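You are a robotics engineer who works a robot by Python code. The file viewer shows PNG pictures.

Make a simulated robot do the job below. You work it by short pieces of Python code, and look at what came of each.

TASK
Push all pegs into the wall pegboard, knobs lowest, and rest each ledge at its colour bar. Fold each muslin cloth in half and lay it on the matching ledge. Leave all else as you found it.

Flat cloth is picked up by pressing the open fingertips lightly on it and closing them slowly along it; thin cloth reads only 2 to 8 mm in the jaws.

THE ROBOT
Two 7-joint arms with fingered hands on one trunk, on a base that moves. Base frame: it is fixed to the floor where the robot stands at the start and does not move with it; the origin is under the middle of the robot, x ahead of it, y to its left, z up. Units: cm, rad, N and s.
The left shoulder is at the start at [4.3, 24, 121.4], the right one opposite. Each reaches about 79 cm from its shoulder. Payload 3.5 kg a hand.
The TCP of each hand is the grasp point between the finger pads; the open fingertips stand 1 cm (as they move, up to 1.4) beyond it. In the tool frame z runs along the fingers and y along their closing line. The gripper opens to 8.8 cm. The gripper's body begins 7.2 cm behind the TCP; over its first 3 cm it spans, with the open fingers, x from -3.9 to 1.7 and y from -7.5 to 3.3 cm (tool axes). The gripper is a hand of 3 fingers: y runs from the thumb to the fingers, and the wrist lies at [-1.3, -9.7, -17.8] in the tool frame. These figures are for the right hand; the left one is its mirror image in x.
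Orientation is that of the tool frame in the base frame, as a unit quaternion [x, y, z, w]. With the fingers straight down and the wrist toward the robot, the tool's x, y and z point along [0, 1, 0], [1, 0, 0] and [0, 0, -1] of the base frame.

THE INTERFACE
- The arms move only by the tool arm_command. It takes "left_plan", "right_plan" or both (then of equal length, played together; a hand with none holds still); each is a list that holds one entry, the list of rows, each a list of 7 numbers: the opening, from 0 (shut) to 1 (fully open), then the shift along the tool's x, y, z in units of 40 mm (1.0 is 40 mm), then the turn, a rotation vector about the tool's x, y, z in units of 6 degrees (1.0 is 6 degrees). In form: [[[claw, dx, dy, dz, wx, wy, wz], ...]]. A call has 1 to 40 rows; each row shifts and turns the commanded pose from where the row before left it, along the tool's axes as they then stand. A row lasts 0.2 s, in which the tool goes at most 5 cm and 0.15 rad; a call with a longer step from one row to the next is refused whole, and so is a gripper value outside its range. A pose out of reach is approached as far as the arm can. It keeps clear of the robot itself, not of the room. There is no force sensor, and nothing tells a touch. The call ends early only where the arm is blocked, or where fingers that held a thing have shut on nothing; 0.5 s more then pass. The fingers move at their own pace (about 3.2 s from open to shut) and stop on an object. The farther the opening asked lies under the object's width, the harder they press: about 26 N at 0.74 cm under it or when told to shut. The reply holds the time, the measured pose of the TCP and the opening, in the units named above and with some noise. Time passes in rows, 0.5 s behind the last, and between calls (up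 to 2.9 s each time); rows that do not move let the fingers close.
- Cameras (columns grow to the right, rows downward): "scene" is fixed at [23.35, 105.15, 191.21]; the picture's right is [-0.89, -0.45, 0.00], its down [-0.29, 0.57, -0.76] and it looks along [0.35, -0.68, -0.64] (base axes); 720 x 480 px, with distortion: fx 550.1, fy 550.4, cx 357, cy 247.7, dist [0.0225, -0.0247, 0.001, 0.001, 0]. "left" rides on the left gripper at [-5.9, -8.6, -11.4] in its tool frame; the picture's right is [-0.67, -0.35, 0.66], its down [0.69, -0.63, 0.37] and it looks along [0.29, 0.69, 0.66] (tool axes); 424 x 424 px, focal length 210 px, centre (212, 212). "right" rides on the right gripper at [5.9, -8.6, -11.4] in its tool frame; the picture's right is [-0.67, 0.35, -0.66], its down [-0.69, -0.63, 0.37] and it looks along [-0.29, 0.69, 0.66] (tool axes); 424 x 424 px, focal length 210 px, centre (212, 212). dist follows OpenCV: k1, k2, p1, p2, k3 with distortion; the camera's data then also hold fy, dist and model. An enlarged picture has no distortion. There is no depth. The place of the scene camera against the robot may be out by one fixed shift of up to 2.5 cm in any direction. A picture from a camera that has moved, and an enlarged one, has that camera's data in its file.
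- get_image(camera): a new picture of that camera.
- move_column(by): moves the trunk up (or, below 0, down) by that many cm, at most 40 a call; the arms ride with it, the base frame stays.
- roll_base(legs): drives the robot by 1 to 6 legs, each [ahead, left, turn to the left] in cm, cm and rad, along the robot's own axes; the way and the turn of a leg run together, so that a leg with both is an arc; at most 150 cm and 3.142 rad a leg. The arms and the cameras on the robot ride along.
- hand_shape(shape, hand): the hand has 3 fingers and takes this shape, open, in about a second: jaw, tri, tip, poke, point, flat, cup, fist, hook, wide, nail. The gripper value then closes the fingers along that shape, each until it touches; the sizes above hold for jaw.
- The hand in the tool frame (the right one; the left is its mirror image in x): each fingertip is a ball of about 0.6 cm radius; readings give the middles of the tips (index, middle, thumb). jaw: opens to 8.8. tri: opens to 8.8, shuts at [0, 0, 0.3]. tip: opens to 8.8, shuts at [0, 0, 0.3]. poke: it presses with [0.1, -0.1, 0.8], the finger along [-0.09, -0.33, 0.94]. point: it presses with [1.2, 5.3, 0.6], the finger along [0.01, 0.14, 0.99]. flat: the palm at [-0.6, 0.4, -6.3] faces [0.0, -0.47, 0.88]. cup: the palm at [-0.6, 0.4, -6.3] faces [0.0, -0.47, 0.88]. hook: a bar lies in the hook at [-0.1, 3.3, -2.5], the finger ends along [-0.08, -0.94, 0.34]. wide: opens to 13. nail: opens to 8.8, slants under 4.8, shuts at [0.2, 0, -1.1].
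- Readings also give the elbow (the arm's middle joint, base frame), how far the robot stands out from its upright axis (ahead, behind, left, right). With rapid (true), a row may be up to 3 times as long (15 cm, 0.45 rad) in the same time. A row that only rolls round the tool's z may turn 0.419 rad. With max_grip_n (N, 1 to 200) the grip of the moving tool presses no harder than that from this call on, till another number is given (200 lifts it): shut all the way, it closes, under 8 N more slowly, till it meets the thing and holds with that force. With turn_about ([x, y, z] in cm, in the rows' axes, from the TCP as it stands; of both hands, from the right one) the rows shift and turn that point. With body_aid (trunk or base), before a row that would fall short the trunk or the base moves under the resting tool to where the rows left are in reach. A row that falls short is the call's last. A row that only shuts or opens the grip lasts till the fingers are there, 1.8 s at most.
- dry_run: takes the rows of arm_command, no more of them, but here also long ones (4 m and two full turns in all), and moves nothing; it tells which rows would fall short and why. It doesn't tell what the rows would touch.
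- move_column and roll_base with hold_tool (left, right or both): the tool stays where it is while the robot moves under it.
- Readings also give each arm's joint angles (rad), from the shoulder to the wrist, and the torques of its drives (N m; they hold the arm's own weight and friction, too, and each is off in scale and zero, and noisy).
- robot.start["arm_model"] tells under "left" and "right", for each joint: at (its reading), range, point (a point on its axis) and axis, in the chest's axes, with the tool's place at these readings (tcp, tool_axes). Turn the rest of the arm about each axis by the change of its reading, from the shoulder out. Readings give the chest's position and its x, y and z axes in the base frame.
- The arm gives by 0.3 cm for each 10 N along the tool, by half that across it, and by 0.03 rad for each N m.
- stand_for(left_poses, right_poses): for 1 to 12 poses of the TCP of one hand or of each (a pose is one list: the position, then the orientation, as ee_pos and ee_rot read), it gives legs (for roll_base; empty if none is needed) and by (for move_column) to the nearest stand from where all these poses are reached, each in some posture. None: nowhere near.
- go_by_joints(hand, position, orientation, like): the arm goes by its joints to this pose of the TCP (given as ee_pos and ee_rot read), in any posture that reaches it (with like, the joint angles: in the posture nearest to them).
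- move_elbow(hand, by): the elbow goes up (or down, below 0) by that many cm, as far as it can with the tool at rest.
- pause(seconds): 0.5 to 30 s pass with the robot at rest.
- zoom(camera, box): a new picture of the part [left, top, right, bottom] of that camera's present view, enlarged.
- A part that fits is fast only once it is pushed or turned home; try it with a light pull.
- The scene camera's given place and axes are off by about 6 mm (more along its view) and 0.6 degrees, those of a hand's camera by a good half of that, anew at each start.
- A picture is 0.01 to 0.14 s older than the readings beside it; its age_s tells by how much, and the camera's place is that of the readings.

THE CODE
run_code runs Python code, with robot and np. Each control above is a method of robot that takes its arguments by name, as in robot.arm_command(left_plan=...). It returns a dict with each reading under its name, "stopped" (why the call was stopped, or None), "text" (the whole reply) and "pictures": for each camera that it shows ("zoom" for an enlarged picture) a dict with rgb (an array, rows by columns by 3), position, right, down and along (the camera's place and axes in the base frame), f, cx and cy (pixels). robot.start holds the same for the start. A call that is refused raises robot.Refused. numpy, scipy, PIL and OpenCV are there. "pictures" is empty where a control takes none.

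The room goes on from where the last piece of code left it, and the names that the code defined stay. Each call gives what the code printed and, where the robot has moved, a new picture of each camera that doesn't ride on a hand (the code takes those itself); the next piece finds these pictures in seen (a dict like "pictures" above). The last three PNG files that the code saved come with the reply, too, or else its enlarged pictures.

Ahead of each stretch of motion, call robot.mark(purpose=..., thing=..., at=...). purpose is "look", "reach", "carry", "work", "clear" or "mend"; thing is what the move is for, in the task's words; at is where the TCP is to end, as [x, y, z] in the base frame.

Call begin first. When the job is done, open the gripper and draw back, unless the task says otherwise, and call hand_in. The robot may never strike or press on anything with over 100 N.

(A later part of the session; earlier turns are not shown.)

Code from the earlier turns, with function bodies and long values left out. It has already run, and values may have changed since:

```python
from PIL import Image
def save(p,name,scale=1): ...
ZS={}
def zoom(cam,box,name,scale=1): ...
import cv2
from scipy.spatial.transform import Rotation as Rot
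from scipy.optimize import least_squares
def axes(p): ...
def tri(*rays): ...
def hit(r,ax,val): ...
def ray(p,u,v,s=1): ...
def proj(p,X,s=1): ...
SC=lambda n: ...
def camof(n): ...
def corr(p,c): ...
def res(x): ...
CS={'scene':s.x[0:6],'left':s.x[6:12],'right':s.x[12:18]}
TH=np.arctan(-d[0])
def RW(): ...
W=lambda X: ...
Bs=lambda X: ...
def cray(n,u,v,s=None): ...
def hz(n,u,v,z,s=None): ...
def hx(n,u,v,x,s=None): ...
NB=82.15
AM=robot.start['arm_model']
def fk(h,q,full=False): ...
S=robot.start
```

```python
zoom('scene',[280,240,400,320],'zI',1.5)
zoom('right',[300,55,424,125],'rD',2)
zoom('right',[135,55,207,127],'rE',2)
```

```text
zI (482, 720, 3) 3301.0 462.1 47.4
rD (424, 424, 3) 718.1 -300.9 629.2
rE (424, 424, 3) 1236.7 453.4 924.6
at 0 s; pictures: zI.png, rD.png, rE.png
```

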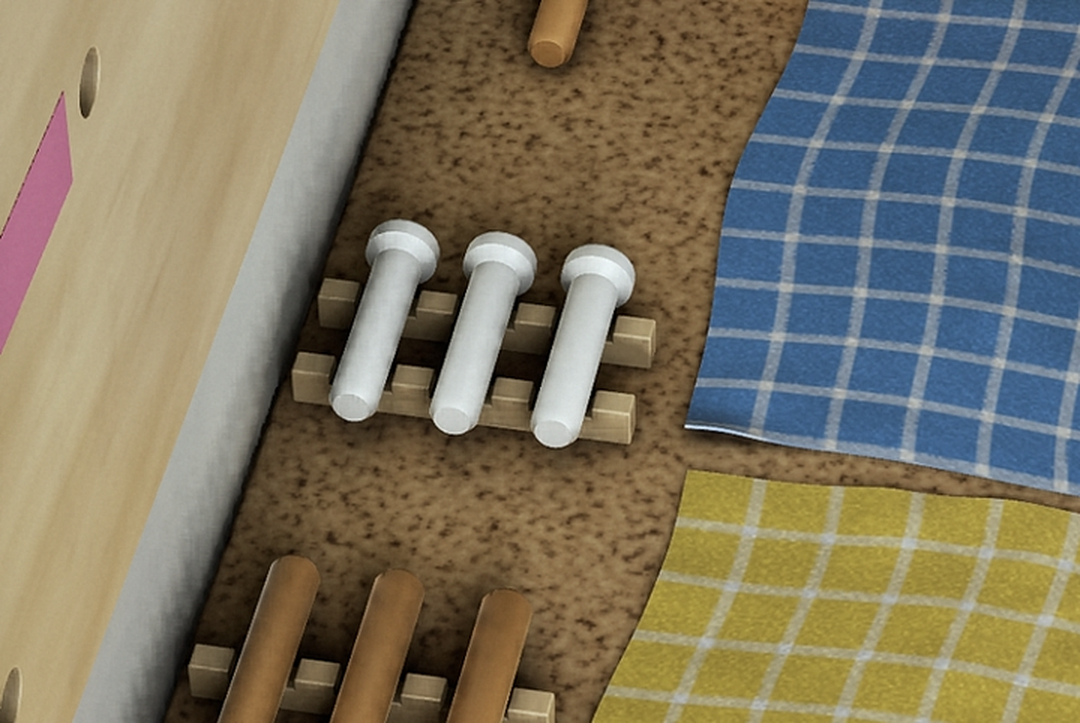

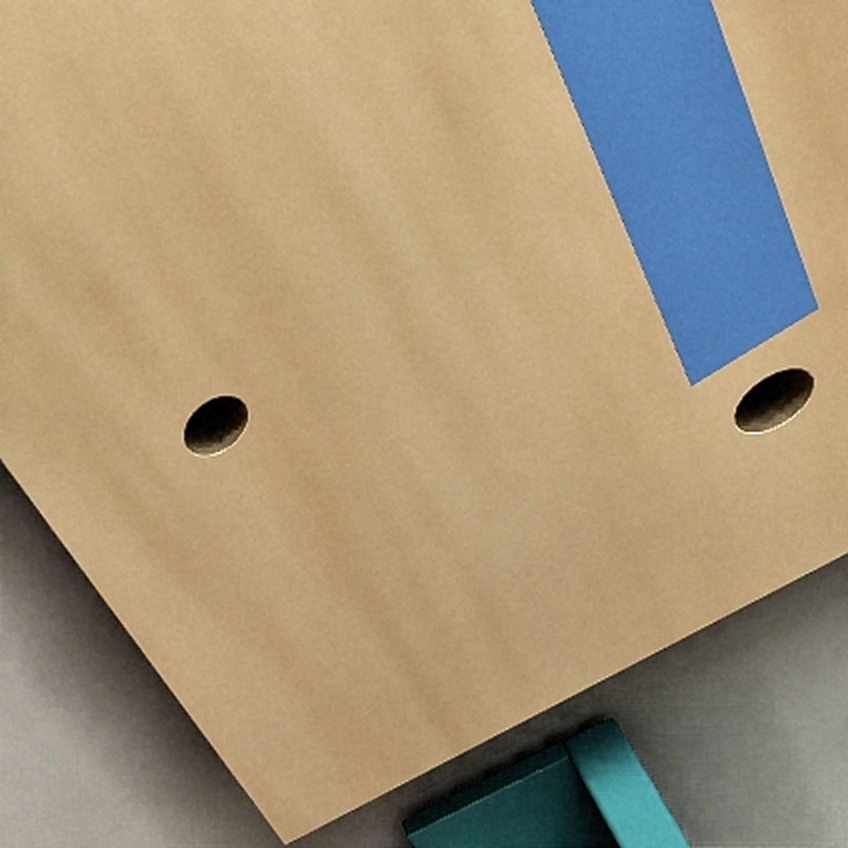

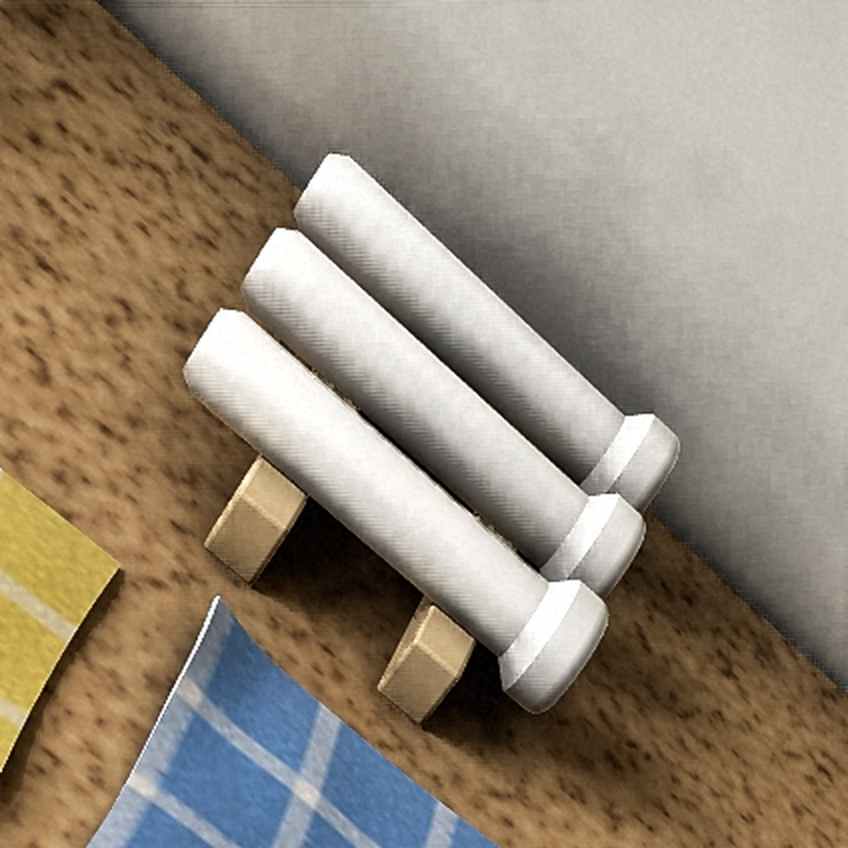

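```python
def wtri(*obs): return tri(*[cray(*o) for o in obs])
def holefit(n,u,v,rad,s=None,plane=None,thr=None):
    s=s or SC(n); im=ZS[n]['rgb'].astype(float).mean(2); im=cv2.GaussianBlur(im,(0,0),0.6)
    u0,v0,r=int(u/s),int(v/s),int(rad/s); x0=max(u0-r,0); y0=max(v0-r,0)
    sub=im[y0:v0+r,x0:u0+r]; sub=cv2.resize(sub,None,fx=4,fy=4,interpolation=cv2.INTER_CUBIC)
    bg=np.median(np.r_[sub[0],sub[-1],sub[:,0],sub[:,-1]])
    m=(sub<bg*(thr or 0.72)).astype(np.uint8)
    cs,_=cv2.findContours(m,cv2.RETR_EXTERNAL,cv2.CHAIN_APPROX_NONE)
    c=max([c for c in cs if cv2.pointPolygonTest(cv2.convexHull(c),((u/s-x0)*4,(v/s-y0)*4),False)>=0],key=cv2.contourArea)[:,0].astype(float)
    pts=(c+0.5)/4+[x0,y0]
    return pts
def circ(P):
    A=np.c_[2*P,np.ones(len(P))]; x=np.linalg.lstsq(A,(P**2).sum(1),rcond=None)[0]; r=np.sqrt(x[2]+x[0]**2+x[1]**2); return x[:2],r,np.std(np.linalg.norm(P-x[:2],axis=1))
for a in [('rD',216,426,60),('rD',774,401,65),('L0',310,108,26)]:
    pts=holefit(*a); P=np.array([hx(a[0],u,v,NB,1)[1:] for u,v in pts[::3]]); print(a,circ(P))
def width(n,a,b,X):
    r1=cray(n,*a); r2=cray(n,*b); return np.linalg.norm(X-r1[0])*np.linalg.norm(r1[1]-r2[1])
print('knob',width('zI',(551,360),(594,371),np.array([76.4,-19,80.1])),'head',width('zI',(561,268),(635,284),np.array([76.4,-24,80.1])))
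print('peg',width('zI',(463,660),(513,672),np.array([76.4,-6,80.1])))
print('rail1 top',wtri(('rE',230,495),('zI',635,413)),wtri(('rE',276,535),('zI',637,395)),'bot',wtri(('rE',204,543),('zI',631,445)))
print('rail2 top',wtri(('rE',407,642),('zI',654,338)),wtri(('rE',450,679),('zI',657,319)),'bot',wtri(('rE',377,686),('zI',651,370)))
print('tip',wtri(('rE',203,340),('zI',554,434)),wtri(('rE',262,258),('zI',452,421)),wtri(('rE',313,182),('zI',352,407)))
print('neck',wtri(('rE',524,620),('zI',593,289)),wtri(('rE',563,527),('zI',494,276)),wtri(('rE',602,446),('zI',397,264)))
print('head end',hit(cray('rE',575,668),0,76.4))
```

```text
('rD', 216, 426, 60) (array([-44.78 , 103.409]), np.float64(0.8385334978929351), np.float64(0.027597513496804928))
('rD', 774, 401, 65) (array([-54.809, 114.462]), np.float64(0.8391644753265842), np.float64(0.029622206012726846))
('L0', 310, 108, 26) (array([-13.265, 103.363]), np.float64(0.792532191586308), np.float64(0.016150851292154135))
knob 1.4346458570563732 head 2.5040776444316006
peg 1.5604873610898868
rail1 top (array([ 74.028, -18.028,  79.68 ]), [0.06, 0.06]) (array([ 74.138, -18.952,  79.588]), [0.06, 0.06]) bot (array([ 74.21 , -18.033,  78.361]), [0.06, 0.06])
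rail2 top (array([ 74.077, -21.611,  79.673]), [0.04, 0.04]) (array([ 74.15 , -22.555,  79.626]), [0.06, 0.06]) bot (array([ 74.218, -21.61 ,  78.357]), [0.07, 0.07])
tip (array([ 76.375, -16.365,  80.067]), [0.04, 0.04]) (array([ 79.715, -16.392,  80.065]), [0.06, 0.06]) (array([ 82.991, -16.392,  80.102]), [0.04, 0.04])
neck (array([ 76.42 , -23.172,  80.095]), [0.01, 0.01]) (array([ 79.737, -23.116,  80.172]), [0.02, 0.02]) (array([ 83.027, -23.136,  80.193]), [0.01, 0.01])
head end [ 76.4   -24.376  80.044]
at 0 s; pictures: none, as the robot has not moved
```

```python
deg=np.pi/180
def rot(ax,a): return Rot.from_euler(ax,a).as_matrix()
RD=np.array([[0,1,0],[1,0,0],[0,0,-1]],float).T
def Rpick(t,L=0,s=1,yaw=0): return rot('z',yaw*deg)@rot('y',-t*deg)@RD@rot('y',s*L*deg)
def adir(L,s): return np.array([s*np.cos(L*deg),0,np.sin(L*deg)])
def Rins(a,phi,s):
    a=a/np.linalg.norm(a); b=np.array([0,1,0.])-a[1]*a; b/=np.linalg.norm(b)
    A=np.array([1,0,0.]); B_=np.array([0,-s*np.cos(phi*deg),np.sin(phi*deg)])
    return np.array([A,B_,np.cross(A,B_)]).T@np.array([a,b,np.cross(a,b)])
print(Rpick(20,25,1)@adir(25,1),Rpick(20,25,-1)@adir(25,-1))
def chest_of(n,y,z=121.4,yaw=0,pitch=0.0757): return np.array([n-0.4,y,z]),rot('z',yaw)@rot('y',pitch)
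def rodr(a,t):
    K=np.array([[0,-a[2],a[1]],[a[2],0,-a[0]],[-a[1],a[0],0]]); return np.eye(3)+np.sin(t)*K+(1-np.cos(t))*K@K
AX={h:np.array([np.array(a)/np.linalg.norm(a) for a in AM[h]['axis']]) for h in AM}
PT={h:np.array(AM[h]['point']) for h in AM}
def orth(M):
    U,_,V=np.linalg.svd(M); return U@V
TA={h:orth(np.array(AM[h]['tool_axes']).T) for h in AM}
def fk(h,q,full=False):
    m=AM[h]; R=np.eye(3); t=np.zeros(3); P=[];A=[]
    for i in range(7):
        a=AX[h][i]; p=PT[h][i]; P.append(R@p+t); A.append(R@a)
        Ri=rodr(a,q[i]-m['at'][i]); t=R@(p-Ri@p)+t; R=R@Ri
    X=R@np.array(m['tcp'])+t; T=R@TA[h]
    return (X,T,np.array(P),np.array(A)) if full else (X,T)
def ik(h,q,p,R,ch,it=30,k0=0.03):
    q=np.array(q,float); lo,hi=np.array(AM[h]['range']).T; pc=ch[1].T@(p-ch[0]); Rc=ch[1].T@R
    for i in range(it):
        X,T,P,A=fk(h,q,True); e=np.r_[(pc-X)/25,Rot.from_matrix(Rc@T.T).as_rotvec()]
        J=np.r_[np.cross(A,X-P).T/25,A.T]
        Ji=J.T@np.linalg.inv(J@J.T+1e-3*np.eye(6)); dq=Ji@e
        g=-(np.exp(-(hi-q)/0.2)-np.exp(-(q-lo)/0.2))*3
        if i<it-4: dq+=(np.eye(7)-Ji@J)@g*k0
        dq*=min(1,0.3/np.abs(dq).max()); q=np.clip(q+dq,lo,hi)
    X,T,P,A=fk(h,q,True)
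    return q,np.linalg.norm(pc-X),Rot.from_matrix(Rc@T.T).magnitude(),ch[0]+ch[1]@P[3]
def sim(h,q,poses,ch,verbose=True):
    X,T=fk(h,q); p0=ch[0]+ch[1]@X; R0_=ch[1]@T
    for name,p,R in poses:
        p=np.array(p,float); w=Rot.from_matrix(R0_.T@R).as_rotvec(); n=int(max(np.linalg.norm(w)/0.15,np.linalg.norm(p-p0)/4))+1; worst=0; trav=0
        for i in range(1,n+1):
            q1,e,er,el=ik(h,q,p0+(p-p0)*i/n,R0_@Rot.from_rotvec(w*i/n).as_matrix(),ch,it=8); worst=max(worst,e+er*20); trav=max(trav,np.abs(q1-q).max()); q=q1
        p0,R0_=p,R
        if verbose: print(f'{name:8s}',np.round(q,2),'err %.2f step %.2f'%(worst,trav),'elbow',np.round(el))
    return q
qL=np.array(S['left_joint angles']); qR=np.array(S['right_joint angles'])
for by in(-28,):
  for z in(121.4,113):
    ch=chest_of(19,by,z); print('base',by,z)
    for phi in (30,60):
        sim('left',qL,[('k1',(76.4,-21,80),Rpick(20,25,1)),('kR',(80.5,-44.75,103.4),Rins(adir(25,1),phi,1)),('k2',(79.7,-21,80),Rpick(20,25,1)),('kM',(80.5,-13.3,103.4),Rins(adir(25,1),phi,1)),('k3',(83,-21,80),Rpick(22,25,1)),('kL',(80.5,18.25,103.4),Rins(adir(25,1),phi,1))],ch)
        sim('right',qR,[('loose',(80.6,-43.5,79.1),Rpick(0,0,-1)),('bR',(73.5,-54.85,114.4),Rins(adir(0,-1),phi,-1))],ch)
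print(hz('zH',1,1,0), W(hit(ray(robot.start['pictures']['scene'],595,210),2,3)),W(hit(ray(robot.start['pictures']['scene'],520,170),2,0)))
```

```text
[ 0.  1. -0.] [ 0. -1. -0.]
base -28 121.4
k1       [ 0.67  0.01 -0.72  1.08 -0.26 -1.43  1.39] err 0.00 step 0.27 elbow [41. -8. 97.]
kR       [ 1.83  0.19 -2.16  0.85  0.97  0.53  0.53] err 0.00 step 0.49 elbow [ 54. -12. 125.]
k2       [ 0.75 -0.07 -0.58  0.87 -0.39 -1.26  1.34] err 0.00 step 0.67 elbow [ 43. -10.  99.]
kM       [ 1.74  0.92 -2.2   1.22  0.51  0.94  0.36] err 0.00 step 0.63 elbow [ 51.   9. 128.]
k3       [ 0.88 -0.17 -0.34  0.57 -0.7  -1.05  1.37] err 0.00 step 0.53 elbow [ 45. -14. 102.]
kL       [ 1.29  0.94 -2.07  0.15 -0.12  2.08  0.18] err 5.57 step 0.96 elbow [ 48.  13. 117.]
loose    [ 0.72  0.19 -0.31  1.04  0.44 -1.16  0.76] err 0.00 step 0.26 elbow [ 44. -54.  99.]
bR       [ 1.06  0.81 -0.1   0.97  2.75 -2.25 -0.37] err 0.00 step 0.22 elbow [ 48. -68. 115.]
k1       [ 0.67  0.01 -0.72  1.08 -0.26 -1.43  1.39] err 0.00 step 0.27 elbow [41. -8. 97.]
kR       [ 1.13  0.04 -0.67  0.66 -0.67  0.74  0.8 ] err 0.00 step 0.31 elbow [ 50. -10. 108.]
k2       [ 0.86  0.05 -0.91  0.88 -0.06 -1.39  1.54] err 0.00 step 0.29 elbow [ 45.  -8. 101.]
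kM       [ 0.86  0.69 -0.59  0.98 -0.71  1.19  0.85] err 0.00 step 0.29 elbow [ 46.  10. 107.]
k3       [ 1.02 -0.   -1.07  0.58  0.01 -1.22  1.65] err 0.00 step 0.36 elbow [ 47. -11. 104.]
kL       [ 0.92  0.98 -0.45  0.41 -0.96  1.93  0.61] err 10.52 step 0.44 elbow [ 44.  17. 114.]
loose    [ 0.72  0.19 -0.31  1.04  0.44 -1.16  0.76] err 0.00 step 0.26 elbow [ 44. -54.  99.]
bR       [ 0.97  0.6   0.28  0.8   2.86 -2.35 -0.37] err 1.79 step 0.34 elbow [ 48. -65. 110.]
base -28 113
k1       [ 0.68  0.04 -0.64  1.37 -0.1  -1.65  1.25] err 0.00 step 0.25 elbow [42. -7. 89.]
kR       [ 1.45  0.24 -0.9   0.93  1.92 -0.69 -0.81] err 0.00 step 0.45 elbow [ 54.  -8. 109.]
k2       [ 0.88  0.15 -0.85  1.21  0.15 -1.66  1.45] err 0.00 step 0.59 elbow [46. -5. 93.]
kM       [ 1.95  0.97 -2.3   1.28  0.49  0.96  0.5 ] err 0.00 step 0.72 elbow [ 49.   9. 126.]
k3       [ 0.94  0.1  -0.79  1.02  0.03 -1.49  1.4 ] err 0.00 step 0.50 elbow [47. -7. 94.]
kL       [ 1.49  1.07 -2.12  0.33 -0.15  2.04  0.27] err 5.20 step 0.79 elbow [ 48.  15. 115.]
loose    [ 0.74  0.18 -0.19  1.29  0.54 -1.5   0.8 ] err 0.00 step 0.21 elbow [ 44. -54.  91.]
bR       [ 1.25  0.79  0.    0.88  2.81 -2.46 -0.09] err 0.00 step 0.25 elbow [ 50. -67. 111.]
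k1       [ 0.68  0.04 -0.64  1.37 -0.1  -1.65  1.25] err 0.00 step 0.25 elbow [42. -7. 89.]
kR       [ 1.33  0.28 -1.07  0.93  0.01  0.48  0.76] err 0.00 step 0.29 elbow [ 53.  -6. 105.]
k2       [ 0.79  0.05 -0.66  1.2  -0.06 -1.58  1.28] err 0.00 step 0.27 elbow [44. -7. 91.]
kM       [ 1.2   1.   -1.24  1.18  0.08  1.03  0.65] err 0.00 step 0.29 elbow [ 47.  15. 110.]
k3       [ 0.84 -0.05 -0.49  1.01 -0.28 -1.37  1.19] err 0.00 step 0.29 elbow [ 45. -10.  92.]
kL       [ 1.25  0.92 -1.48  0.03 -0.34  2.28  0.41] err 7.76 step 0.57 elbow [ 49.  13. 109.]
loose    [ 0.74  0.18 -0.19  1.29  0.54 -1.5   0.8 ] err 0.00 step 0.21 elbow [ 44. -54.  91.]
bR       [ 1.09  0.64  0.32  0.86  2.86 -2.31 -0.21] err 0.56 step 0.24 elbow [ 50. -65. 105.]
[  84.77  -135.422    0.   ] [ -37.223 -183.172    3.   ] [   2.199 -224.708    0.   ]
at 0 s; pictures: none, as the robot has not moved
```

```python
from scipy.spatial.transform import Slerp, RotationSpline
from scipy.interpolate import PchipInterpolator, CubicSpline
ST=dict(S); LOG=[]
def upd(r):
    global ST
    if 'left_ee_pos' in r: ST=r
    return r
def pose(h,r=None):
    r=r or ST; return W(r[h+'_ee_pos']), RW().T@Rot.from_quat(r[h+'_ee_rot']).as_matrix()
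def chest(r=None):
    r=r or ST; return W(r['chest position']), RW().T@orth(np.array(r['chest axes']).T)
def bq(R): return [float(v) for v in Rot.from_matrix(RW()@R).as_quat()]
def bp(p): return [float(v) for v in Bs(p)]
def torows(p0,R0,traj):
    rows=[]
    for p,R,g in traj:
        rows.append([float(np.clip(g,0,1))]+[float(v) for v in R0.T@(p-p0)/4]+[float(v) for v in Rot.from_matrix(R0.T@R).as_rotvec()/(6*deg)]); p0,R0=p,R
    return rows
p0,R0_=pose('left')
tr=[(np.array([60,-10,90.]),Rpick(20,25,1),0.3),(np.array([60,-20,104.]),Rins(adir(25,1),30,1),0.3)]
r=robot.dry_run(left_plan=[torows(p0,R0_,tr)]); print(r)
print(robot.stand_for(left_poses=[bp((76.4,-21,80))+bq(Rpick(20,25,1)),bp((83,-21,80))+bq(Rpick(20,25,1)),bp((80.5,-44.75,103.4))+bq(Rins(adir(25,1),30,1))]))
```

```text
{'stopped': None, 'text': 'every row is in reach\nleft fingertips at the last pose, as now bent (base frame): [[64.1, -6.0, 106.3], [65.3, -5.4, 106.8], [61.9, 2.5, 101.6]]', 'every row is in reach': '', 'left fingertips at the last pose, as now bent (base frame)': [[64.1, -6.0, 106.3], [65.3, -5.4, 106.8], [61.9, 2.5, 101.6]], 'pictures': {}}
{'stopped': None, 'text': 'legs: [[30.0, -7.5, 0.0]]\nby: -10.0', 'legs': [[30.0, -7.5, 0.0]], 'by': -10.0, 'pictures': {}}
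at 0 s; pictures: scene
```

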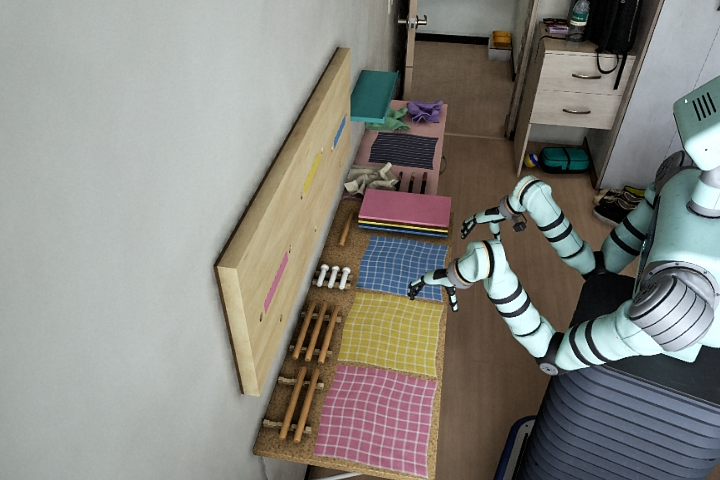

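```python
import time
t0=time.time()
def scan(h,q0,ch,pp,Rp,hp,L,s,phis):
    qp=sim(h,q0,[('p',pp,Rp)],ch,False); print(' pick',np.round(qp,2))
    for phi in phis: sim(h,qp,[('phi%d'%phi,hp,Rins(adir(L,s),phi,s))],ch)
ch=chest_of(19,-28,118)
for L in(0,20,35):
    print('right L',L); scan('right',qR,ch,(80.6,-43.5,79.1),Rpick(0,L,-1),(73.5,-54.85,114.4),L,-1,(-20,0,20,40))
for L in(25,35):
    print('left L',L); scan('left',qL,ch,(76.4,-21,80),Rpick(20,L,1),(80.5,-44.75,103.4),L,1,(-20,0,20,40))
    scan('left',qL,ch,(79.7,-21,80),Rpick(20,L,1),(80.5,-13.3,103.4),L,1,(-20,0,20,40))
print(time.time()-t0)
```

```text
right L 0
 pick [ 0.72  0.19 -0.26  1.16  0.48 -1.3   0.78]
phi-20   [ 1.42  0.84 -0.54  1.11  2.6  -2.64  0.09] err 0.00 step 0.22 elbow [ 51. -66. 120.]
phi0     [ 1.3   0.84 -0.3   1.05  2.64 -2.52 -0.04] err 0.00 step 0.23 elbow [ 50. -67. 117.]
phi20    [ 1.19  0.82 -0.13  0.98  2.72 -2.38 -0.19] err 0.00 step 0.23 elbow [ 49. -68. 114.]
phi40    [ 1.08  0.76  0.03  0.91  2.83 -2.3  -0.3 ] err 0.00 step 0.22 elbow [ 49. -68. 111.]
right L 20
 pick [ 0.81  0.16 -0.45  1.05  0.27 -1.45  0.92]
phi-20   [ 1.2   0.85 -0.27  1.48  2.27 -2.46 -0.13] err 0.00 step 0.21 elbow [ 49. -68. 115.]
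phi0     [ 1.08  0.89 -0.14  1.44  2.3  -2.16 -0.33] err 0.00 step 0.21 elbow [ 47. -70. 113.]
phi20    [ 0.95  0.92 -0.06  1.38  2.42 -1.88 -0.53] err 0.00 step 0.24 elbow [ 45. -72. 111.]
phi40    [ 0.82  0.89  0.    1.33  2.59 -1.68 -0.71] err 0.00 step 0.25 elbow [ 43. -72. 108.]
right L 35
 pick [ 0.9   0.1  -0.59  0.88  0.15 -1.54  1.01]
phi-20   [ 1.06  0.91 -0.2   1.71  2.03 -2.16 -0.41] err 0.00 step 0.27 elbow [ 47. -71. 113.]
phi0     [ 0.94  1.02 -0.16  1.67  2.11 -1.74 -0.61] err 0.00 step 0.30 elbow [ 44. -74. 112.]
phi20    [ 0.79  1.1  -0.14  1.62  2.29 -1.38 -0.84] err 0.00 step 0.33 elbow [ 40. -76. 111.]
phi40    [ 0.65  1.08 -0.11  1.57  2.54 -1.15 -1.06] err 0.00 step 0.39 elbow [ 38. -76. 108.]
left L 25
 pick [ 0.66  0.03 -0.69  1.21 -0.19 -1.52  1.33]
phi-20   [ 1.72 -0.19 -0.59  0.33  1.24 -1.41 -0.59] err 3.61 step 0.46 elbow [ 50. -21. 119.]
phi0     [ 1.61 -0.05 -0.67  0.51  1.51 -1.18 -0.69] err 0.00 step 0.35 elbow [ 52. -17. 117.]
phi20    [ 1.46  0.18 -0.95  0.84  1.83 -0.77 -0.77] err 0.00 step 0.40 elbow [ 54. -10. 114.]
phi40    [ 1.67  0.31 -1.76  0.92  0.69  0.46  0.56] err 0.00 step 0.36 elbow [ 55.  -8. 119.]
 pick [ 0.78  0.02 -0.68  1.03 -0.18 -1.42  1.34]
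phi-20   [ 1.24  0.63 -0.62  1.3   1.72 -1.8  -0.51] err 0.00 step 0.20 elbow [ 52.   6. 112.]
phi0     [ 1.2   0.81 -0.74  1.32  1.97 -1.35 -0.74] err 0.00 step 0.25 elbow [ 50.  11. 113.]
phi20    [ 1.16  0.93 -0.87  1.29  2.39 -1.   -1.11] err 0.00 step 0.54 elbow [ 48.  13. 114.]
phi40    [ 1.57  1.01 -1.86  1.22  0.32  0.96  0.49] err 0.00 step 0.36 elbow [ 49.  13. 122.]
left L 35
 pick [ 0.74 -0.03 -0.74  1.05 -0.22 -1.64  1.39]
phi-20   [ 1.78 -0.23 -0.67  0.23  1.25 -1.23 -0.76] err 0.29 step 0.47 elbow [ 49. -23. 120.]
phi0     [ 1.51  0.06 -0.86  0.84  1.36 -1.05 -0.53] err 0.00 step 0.30 elbow [ 53. -13. 115.]
phi20    [ 1.56  0.3  -1.32  1.04  1.64 -0.39 -0.54] err 0.00 step 0.61 elbow [ 54.  -7. 117.]
phi40    [ 1.44  0.34 -1.32  1.08  0.25  0.09  0.67] err 0.00 step 0.28 elbow [ 54.  -5. 113.]
 pick [ 0.87 -0.06 -0.74  0.83 -0.21 -1.53  1.42]
phi-20   [ 1.2   0.74 -0.72  1.47  1.62 -1.56 -0.59] err 0.00 step 0.21 elbow [ 51.   9. 112.]
phi0     [ 1.22  0.95 -0.92  1.49  1.87 -1.02 -0.82] err 0.00 step 0.31 elbow [ 48.  13. 115.]
phi20    [ 1.95  0.97 -2.33  1.46  0.76  0.65  0.19] err 0.00 step 0.82 elbow [ 49.   9. 131.]
phi40    [ 1.28  1.09 -1.4   1.39  0.13  0.64  0.56] err 0.00 step 0.30 elbow [ 47.  16. 117.]
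0.8378841876983643
at 0 s; pictures: none, as the robot has not moved
```

```python
def basepose(r=None):
    x,y,a=(r or ST)['robot x, y, heading']; p=W([x,y,0]); return p[0],p[1],a-TH
def roll(n,y,yaw=0,**kw):
    n0,y0,a0=basepose(); d=rot('z',-a0)@np.array([n-n0,y-y0,0]); th=yaw-a0
    if abs(th)>1e-3:
        V=np.array([[np.sin(th),-(1-np.cos(th))],[1-np.cos(th),np.sin(th)]])/th; v=np.linalg.solve(V,d[:2])
    else: v=d[:2]
    if abs(th)<0.012: th=0; v=d[:2]
    r=upd(robot.roll_base(legs=[[float(v[0]),float(v[1]),float(th)]],**kw)); print('roll',r['stopped'],np.round(basepose(),3),'t',r['t']); return r
def mark(purpose,thing,at): robot.mark(purpose=purpose,thing=thing,at=[round(v,1) for v in bp(at)])
mark('reach','loose peg',(80.6,-43.5,79.1))
r=roll(20,-29); print(r['text'])
SNAP={}
def snap(cam,name,box=None,scale=2):
    r=robot.zoom(camera=cam,box=[float(b) for b in box]) if box is not None else robot.get_image(camera=cam)
    p=r['pictures']['zoom' if box is not None else cam]; p['cam']=cam; p['st']={k:v for k,v in ST.items() if k!='pictures'}
    ZS[name]=p; 
    if scale: save(p,name+'.png',scale)
    return p
snap('left','L1'); snap('right','R1')
```

```text
roll None [ 21.204 -29.108   0.003] t 4.1
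t: 4.1
left_ee_pos: [67.59, 9.85, 99.62]
left_ee_rot: [0.593, 0.805, -0.001, -0.002]
left_opening: 8.77
left_shape: jaw
left_fingertips: [[-0.52, 4.78, 0.12], [0.92, 4.95, 0.35], [-0.05, -5.02, 0.11]]
left_joint angles: [0.538, -0.145, 0.126, 2.142, 0.754, -2.457, 0.871]
left_joint torques: [8.54, -1.02, -1.15, 3.92, 0.06, 0.11, -0.01]
left_elbow: [40.9, 1.1, 95.5]
right_ee_pos: [75.01, -21.25, 95.16]
right_ee_rot: [0.593, 0.805, -0.001, 0.0]
right_opening: 8.77
right_shape: jaw
right_fingertips: [[0.5, 4.9, 0.24], [-0.94, 4.98, 0.33], [-0.07, -5.04, 0.1]]
right_joint angles: [0.377, -0.11, -0.155, 2.133, 0.592, -2.253, 0.965]
right_joint torques: [7.41, -1.94, -1.12, 4.17, -0.02, 0.18, 0.13]
right_elbow: [48.1, -36.2, 93.4]
trunk travel left (down, up): [-28.9, 16.5]
robot x, y, heading: [28.77, -21.66, 0.299]
stands out: [53.0, 25.0, 31.0, 30.0]
chest position: [27.85, -22.15, 121.38]
chest axes: [[0.9526, 0.2945, -0.0761], [-0.2954, 0.9554, 0.0002], [0.0727, 0.0223, 0.9971]]
at 4 s; pictures: scene, L1.png, R1.png
```

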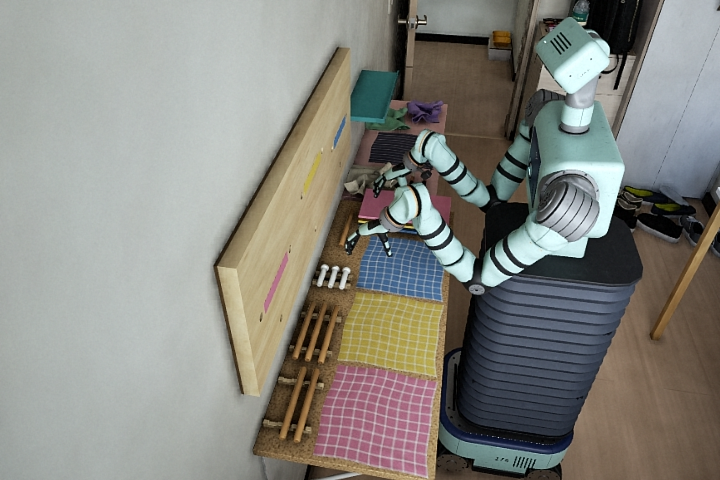

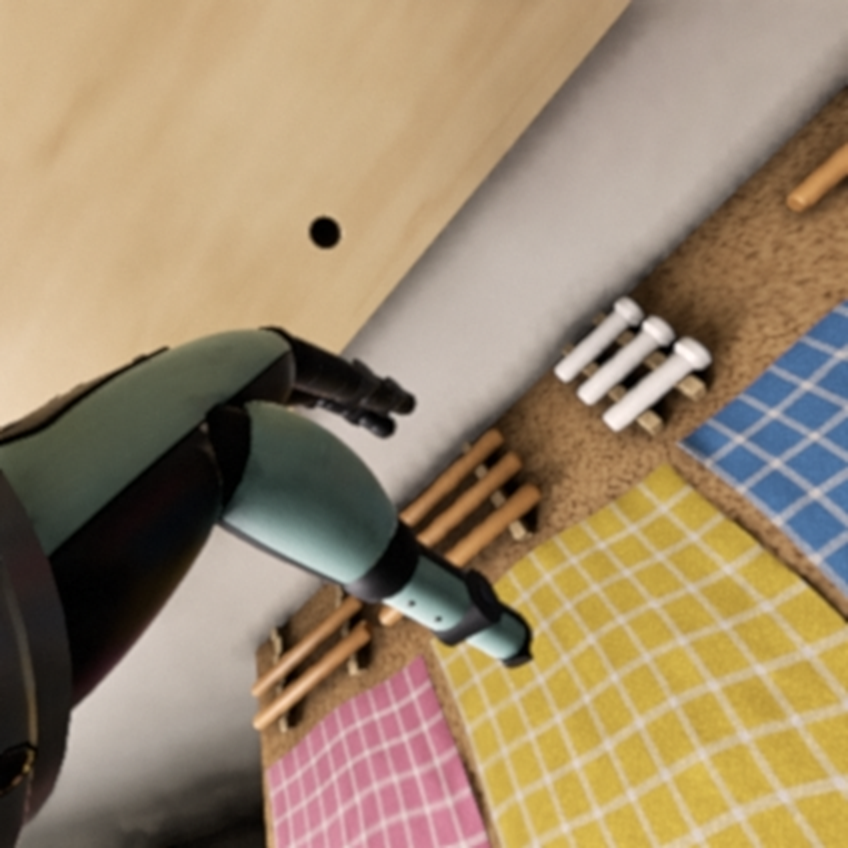

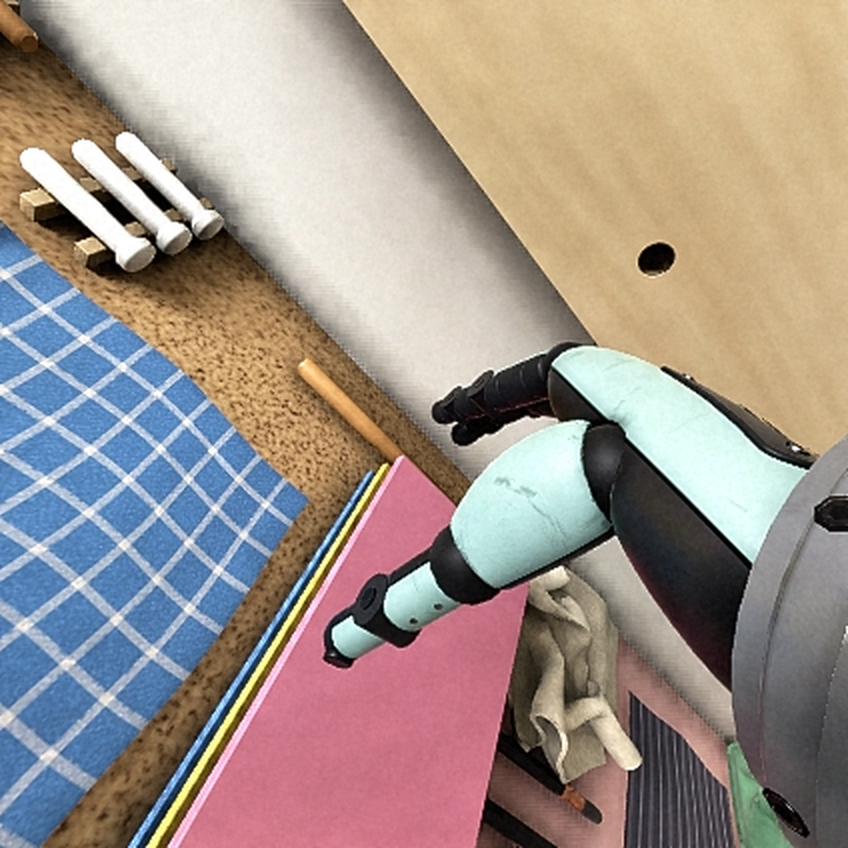

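```python
snap('left','l1a',[260,60,424,250]); snap('right','r1a',[0,50,220,270]); snap('right','r1b',[290,90,370,170],0); snap('left','l1b',[125,80,200,155],0)
```

```text
at 4 s; pictures: l1a.png, r1a.png
```

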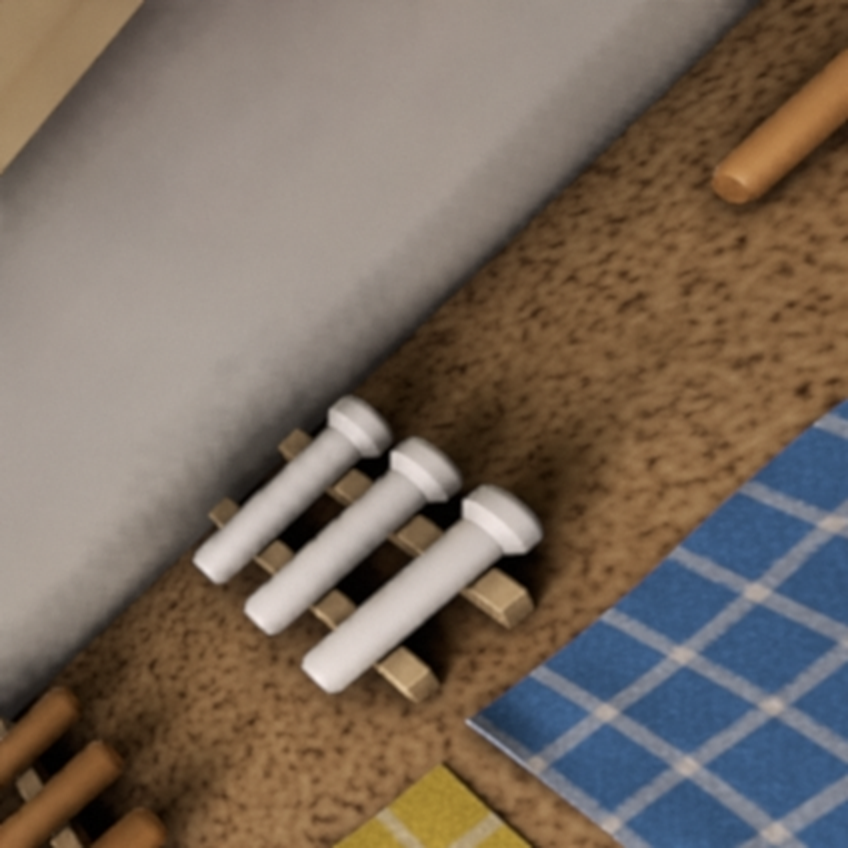

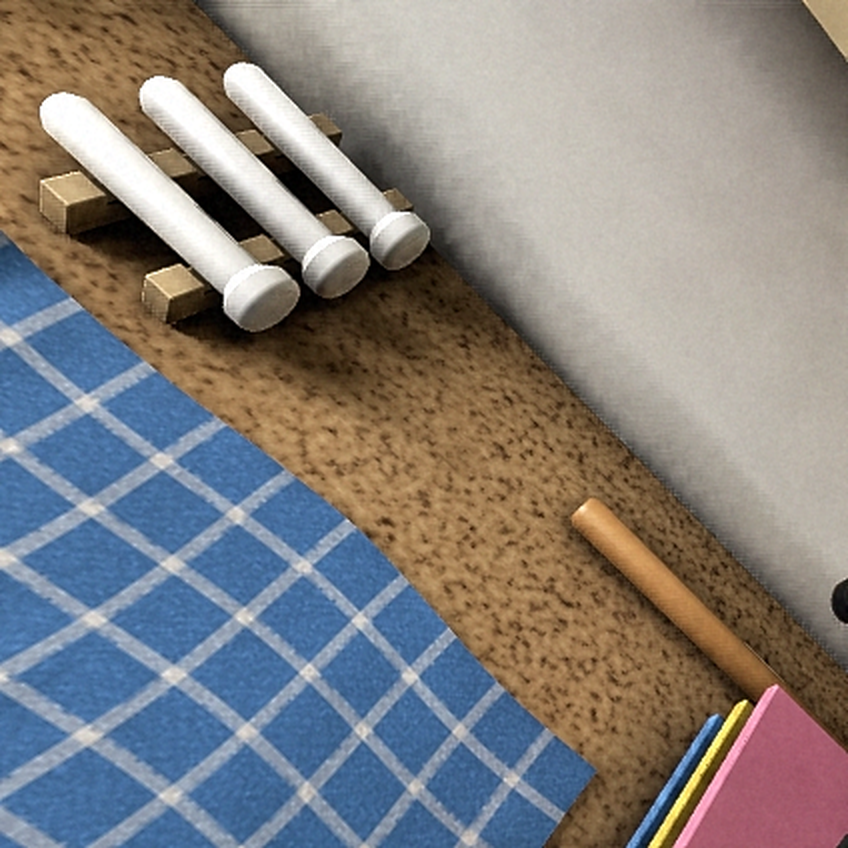

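```python
for n in ZS: ZS[n]['cam']=camof(n)
def corrH(p,c):
    q=dict(p); A=orth(axes(p))
    q['position']=np.array(p['position'])+A.T@c[:3]; A2=Rot.from_rotvec(c[3:6]).as_matrix()@A
    q['right'],q['down'],q['along']=A2; return q
CH={}
for cam,ref in(('scene','zA'),('left','L0'),('right','R0')):
    A=orth(axes(ZS[ref])); CH[cam]=np.r_[A@CS[cam][:3],-A@CS[cam][3:]]
def wc(n,CHx=None):
    p=ZS[n] if isinstance(n,str) else n; q=corrH(p,(CHx or CH)[p['cam']])
    for k in('position','right','down','along'): q[k]=W(q[k])
    return q
def projN(q,X):
    c=(np.asarray(X,float)-q['position'])@axes(q).T; x=c[...,0]/c[...,2]; y=c[...,1]/c[...,2]
    if q.get('dist') is not None:
        k1,k2,p1,p2,k3=q['dist']; r2=x*x+y*y; k=1+k1*r2+k2*r2*r2
        x,y=x*k+2*p1*x*y+p2*(r2+2*x*x), y*k+p1*(r2+2*y*y)+2*p2*x*y
    out=np.stack([q['f']*x+q['cx'],q.get('fy',q['f'])*y+q['cy']],-1); out[c[...,2]<=0]=-1e4; return out
def cray(n,u,v,s=None): return ray(wc(n),u,v,s or SC(n))
def rect(n,o,e1,e2,n1,n2,res):
    q=wc(n); I,J=np.meshgrid(np.arange(n1),np.arange(n2)); X=np.array(o)+I[...,None]*res*np.array(e1)+J[...,None]*res*np.array(e2)
    uv=(projN(q,X)-0.5).astype(np.float32); return cv2.remap(q['rgb'],uv[...,0],uv[...,1],cv2.INTER_CUBIC,borderValue=0)
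res_=0.08; O=np.array([88,37,78.4]); E1=np.array([0,-1,0.]); E2=np.array([-1,0,0.])
views=['zA','zB','zF','zI','L0','lA','R0','rA','L1','R1','l1a','r1a']
RT={n:rect(n,O,E1,E2,1260,540,res_) for n in views}
GT={n:cv2.GaussianBlur(RT[n].astype(np.float32)[...,[0,1,2]].mean(2),(0,0),1.3) for n in views}
OBS=[]
def match(a,b,i,j,hw=20,sr=9):
    T=a[j-hw:j+hw+1,i-hw:i+hw+1]; I=b[j-hw-sr:j+hw+sr+1,i-hw-sr:i+hw+sr+1]
    if I.shape!=(2*(hw+sr)+1,)*2 or T.min()<5 or I.min()<5: return None
    m=cv2.matchTemplate(I,T,cv2.TM_CCOEFF_NORMED); y,x=np.unravel_index(m.argmax(),m.shape)
    if m[y,x]<0.8 or min(x,y)<1 or max(x,y)>2*sr-1: return None
    Hh=np.array([[m[y,x-1]-2*m[y,x]+m[y,x+1],(m[y+1,x+1]+m[y-1,x-1]-m[y+1,x-1]-m[y-1,x+1])/4],[0,m[y-1,x]-2*m[y,x]+m[y+1,x]]]); Hh[1,0]=Hh[0,1]
    if np.linalg.eigvalsh(Hh).max()>-0.012: return None
    d=-np.linalg.solve(Hh,[(m[y,x+1]-m[y,x-1])/2,(m[y+1,x]-m[y-1,x])/2]); return i+x-sr+d[0],j+y-sr+d[1]
for nn in np.arange(49,85,3.0):
    for yy in np.arange(-43,33,3.5):
        if nn>71 and not(-43<yy<-27 and (nn<78 or yy>-33)): continue
        i=int(round((O[1]-yy)/res_)); j=int(round((O[0]-nn)/res_))
        for ref in('zI','zB','zA','zF'):
            if GT[ref][j-21:j+22,i-21:i+22].min()>5: break
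        P=lambda i,j:O+E1*i*res_+E2*j*res_
        ob=[(ref,*projN(wc(ref),P(i,j)))]
        for n in views[4:]:
            m=match(GT[ref],GT[n],i,j)
            if m: ob.append((n,*projN(wc(n),P(*m))))
        if len(ob)>=3: OBS.append(ob)
print(len(OBS),{n:sum(o[0]==n for ob in OBS for o in ob) for n in views})
def hc(n,u,v,rad,s=None,thr=None):
    pts=holefit(n,u,v,rad,s,thr=thr); P=np.array([hx(n,a,b,NB,1)[1:] for a,b in pts[::3]]); c,r,e=circ(P); return (n,*projN(wc(n),np.r_[NB,c])),c,r,e
HO={}
HO['kR']=[hc('rD',216,426,60)[0],hc('r1b',*projN(wc('r1b'),[NB,-44.75,103.4]),80,1)[0],('zD',556/1.5,408.5/1.5)]
HO['kM']=[hc('L0',310,108,26)[0],hc('l1b',*projN(wc('l1b'),[NB,-13.3,103.4]),80,1)[0],('zB',154/1.5,324.5/1.5),('zC',713/1.5,71/1.5)]
HO['pR']=[('L0',9,125),('zI',90/1.5,82.5/1.5)]
HO['bR']=[hc('rD',774,401,65)[0],('zD',576/1.5,247.5/1.5)]
def bundle(OB,planeidx=()):
    global CH
    X0=np.array([tri(*[cray(n,u,v,1) for n,u,v in ob])[0] for ob in OB])
    vs=sorted({o[0] for ob in OB for o in ob}); idx={n:np.array([(k,o[1],o[2]) for k,ob in enumerate(OB) for o in ob if o[0]==n]) for n in vs}
    def f(x):
        C={'scene':x[0:6],'left':x[6:12],'right':x[12:18]}; X=x[18:].reshape(-1,3); r=[]
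        for n in vs:
            q=wc(n,C); a=idx[n]; Xi=X[a[:,0].astype(int)]; dep=(Xi-q['position'])@q['along']
            r.append(((projN(q,Xi)-a[:,1:])*dep[:,None]/q['f']/0.04).ravel())
        r+=[x[0:3]/1.3,x[3:6]/0.008,x[6:9]/0.25,x[9:12]/0.005,x[12:15]/0.25,x[15:18]/0.005]
        return np.concatenate(r)
    s=least_squares(f,np.r_[CH['scene'],CH['left'],CH['right'],X0.ravel()],loss='soft_l1',x_scale='jac',max_nfev=15)
    CH={'scene':s.x[0:6],'left':s.x[6:12],'right':s.x[12:18]}
    print(CH,'rms',np.sqrt(np.mean(s.fun**2))*0.04,'med',np.median(np.abs(s.fun))*0.04); return s.x[18:].reshape(-1,3)
t0=time.time(); X=bundle(list(HO.values())+OBS); print(time.time()-t0)
print(X[:4]); Xt=X[4:]; print('bare table',np.median(Xt[Xt[:,0]>73,2]) if (Xt[:,0]>73).any() else None,'cloth',np.percentile(Xt[Xt[:,0]<72,2],[10,50,90]))
print(np.linalg.lstsq(np.c_[Xt[:,:2]-[60,-10],np.ones(len(Xt))],Xt[:,2],rcond=None)[0])
```

```text
92 {'zA': 33, 'zB': 19, 'zF': 3, 'zI': 37, 'L0': 68, 'lA': 59, 'R0': 73, 'rA': 76, 'L1': 37, 'R1': 20, 'l1a': 6, 'r1a': 17}
{'scene': array([ 0.274,  0.818, -0.406,  0.001, -0.001,  0.003]), 'left': array([ 0.101,  0.067,  0.269,  0.001,  0.001, -0.004]), 'right': array([ 0.144, -0.047, -0.25 , -0.001,  0.002,  0.001])} rms 0.008703391647218383 med 0.003910560702430164
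4.12548828125
[[ 82.215 -44.735 103.273]
 [ 82.215 -13.157 103.288]
 [ 82.233   8.307 114.355]
 [ 82.19  -54.783 114.293]]
bare table 78.2508332214488 cloth [78.302 78.334 78.382]
[-0.001  0.001 78.343]
at 4 s; pictures: none, as the robot has not moved
```

```python
from scipy.ndimage import map_coordinates, gaussian_filter
NB=82.21; ZT=78.25
H={}
for k,vs in dict(pL=[('zC',505,408),('zA',330,115)],kL=[('zC',582,412),('zA',416,119)],pR=[('zI',90,82.5)],yL=[('zD',430,511),('zB',76,143)],yR=[('zD',497,364)],bL=[('zD',530,357)],bR=[('zD',576,247.5)]).items():
    print(k,[hx(*v,NB) for v in vs])
def cylfit(vs,A,Bp,r=0.75,fr=(0.05,0.95),w=0.3,fitr=True,ns=24,prior=None,show=None,its=2,dome=None):
    A=np.array(A,float); Bp=np.array(Bp,float)
    for it in range(its):
        d=(Bp-A)/np.linalg.norm(Bp-A); e1=np.cross(d,[0,0,1.]); e1/=np.linalg.norm(e1); e2=np.cross(d,e1); D=[]
        for v in vs:
            n,f_=(v,fr) if isinstance(v,str) else v
            q=wc(n); im=gaussian_filter(q['rgb'].astype(float),(1,1,0))
            for t in np.linspace(*f_,ns):
                C=A+(Bp-A)*t; vv=C-q['position']; nn=np.cross(vv,d); nn/=np.linalg.norm(nn)
                for sg in(-1,1):
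                    ss=np.linspace(-w,w,41)/(1+it); 
                    Xs=C+sg*nn*(r+ss[:,None]); prof=0; ok=True
                    for da in(-0.08,0,0.08):
                        uv=projN(q,Xs+da*d)-0.5
                        if uv.min()<2 or uv[:,0].max()>im.shape[1]-3 or uv[:,1].max()>im.shape[0]-3: ok=False;break
                        prof=prof+np.stack([map_coordinates(im[...,c],[uv[:,1],uv[:,0]],order=1) for c in range(3)],1)/3
                    if not ok: continue
                    g=gaussian_filter(np.linalg.norm(np.gradient(prof,axis=0),axis=1),1.0); k=g.argmax()
                    if k<2 or k>38 or np.linalg.norm(prof[min(k+8,40)]-prof[max(k-8,0)])<10: continue
                    kk=k+0.5*(g[k-1]-g[k+1])/(g[k-1]-2*g[k]+g[k+1]-1e-9); Xe=C+sg*nn*(r+np.interp(kk,range(41),ss))
                    dd=Xe-q['position']; D.append((q['position'],dd/np.linalg.norm(dd),sg*nn,n,projN(q,Xe)))
        Oo=np.array([x[0] for x in D]); Dd=np.array([x[1] for x in D]); Nn=np.array([x[2] for x in D])
        def f(x):
            a=A+x[0]*e1+x[1]*e2; b=Bp+x[2]*e1+x[3]*e2; u=(b-a)/np.linalg.norm(b-a)
            m=np.cross(Dd,u); m/=np.linalg.norm(m,axis=1)[:,None]; m*=np.sign((m*Nn).sum(1))[:,None]
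            rr=[(((Oo-a)*m).sum(1)-r-x[4])/0.02,x[:4]/1.0,[x[4]/(0.05 if fitr else 0.001)]]
            if prior is not None: rr.append(np.cross(prior[0]-a,u)/prior[1])
            return np.concatenate(rr)
        s=least_squares(f,np.zeros(5),loss='cauchy'); x=s.x
        A=A+x[0]*e1+x[1]*e2; Bp=Bp+x[2]*e1+x[3]*e2; r+=x[4]
    e=np.abs(s.fun[:len(D)])*0.02
    print('cyl',A,Bp,'r %.3f'%r,'n',len(D),'inl',int((e<0.04).sum()),'med %.3f'%np.median(e))
    if show:
        ims=[]
        for v in vs:
            n=v if isinstance(v,str) else v[0]; q=wc(n); im=cv2.resize(q['rgb'],None,fx=1.5,fy=1.5,interpolation=cv2.INTER_CUBIC)
            for x_,ee in zip(D,e):
                if x_[3]==n: cv2.circle(im,tuple(int(c*1.5) for c in x_[4]),1,(0,255,0) if ee<0.04 else (255,0,0),-1)
            drawcirc(im,q,Bp,Bp-A,r-0.2,1.5,(0,0,255)); ims.append(im)
        hmax=max(i.shape[0] for i in ims); Image.fromarray(np.concatenate([np.pad(i,((0,hmax-i.shape[0]),(0,0),(0,0))) for i in ims],1)).save(show)
    return A,Bp,r
def drawcirc(im,q,C,d,r,s,col):
    d=np.array(d,float)/np.linalg.norm(d); e1=np.cross(d,[0,0.01,1.]); e1/=np.linalg.norm(e1); e2=np.cross(d,e1); t=np.linspace(0,2*np.pi,40)[:,None]
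    uv=projN(q,np.array(C)+r*(np.cos(t)*e1+np.sin(t)*e2))*s-0.5
    if np.abs(uv).max()<5000: cv2.polylines(im,[np.round(uv*16).astype(np.int32)],True,col,1,cv2.LINE_AA,4)
print(wtri(('l1a',731,186),('zI',546,54),('r1a',582,509)))
cylfit(['zB','r1a','l1a','lA'],(80.62,-55,79.0),(80.62,-36.05,79.0),show='c.png')
print(hz('zB',356,220,79.0))
for n0 in(76.4,79.7,83.0): cylfit(['zI','rE','r1a','l1a'],(n0,-22.8,80.05),(n0,-16.35,80.05),fr=(0.1,0.9),w=0.2)
```

```text
pL [array([ 82.21 ,  28.668, 114.678]), array([ 82.21 ,  28.659, 114.705])]
kL [array([ 82.21 ,  18.57 , 103.552]), array([ 82.21 ,  18.592, 103.652])]
pR [array([ 82.21 ,   8.392, 114.381])]
yL [array([ 82.21 ,  -3.063, 120.442]), array([ 82.21 ,  -3.057, 120.408])]
yR [array([ 82.21 , -23.417, 120.131])]
bL [array([ 82.21 , -34.751, 114.299])]
bR [array([ 82.21 , -54.903, 114.237])]
(array([ 80.577, -35.895,  78.952]), [0.05, 0.01, 0.05])
cyl [ 80.396 -54.999  79.217] [ 80.522 -36.05   78.949] r 0.790 n 100 inl 76 med 0.021
[ 80.583 -55.488  79.   ]
cyl [ 76.37  -22.8    80.028] [ 76.381 -16.35   80.043] r 0.806 n 192 inl 182 med 0.007
cyl [ 79.674 -22.8    80.039] [ 79.69  -16.35   80.047] r 0.805 n 191 inl 155 med 0.010
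cyl [ 82.971 -22.8    80.064] [ 82.984 -16.35   80.069] r 0.797 n 189 inl 176 med 0.004
at 4 s; pictures: none, as the robot has not moved
```

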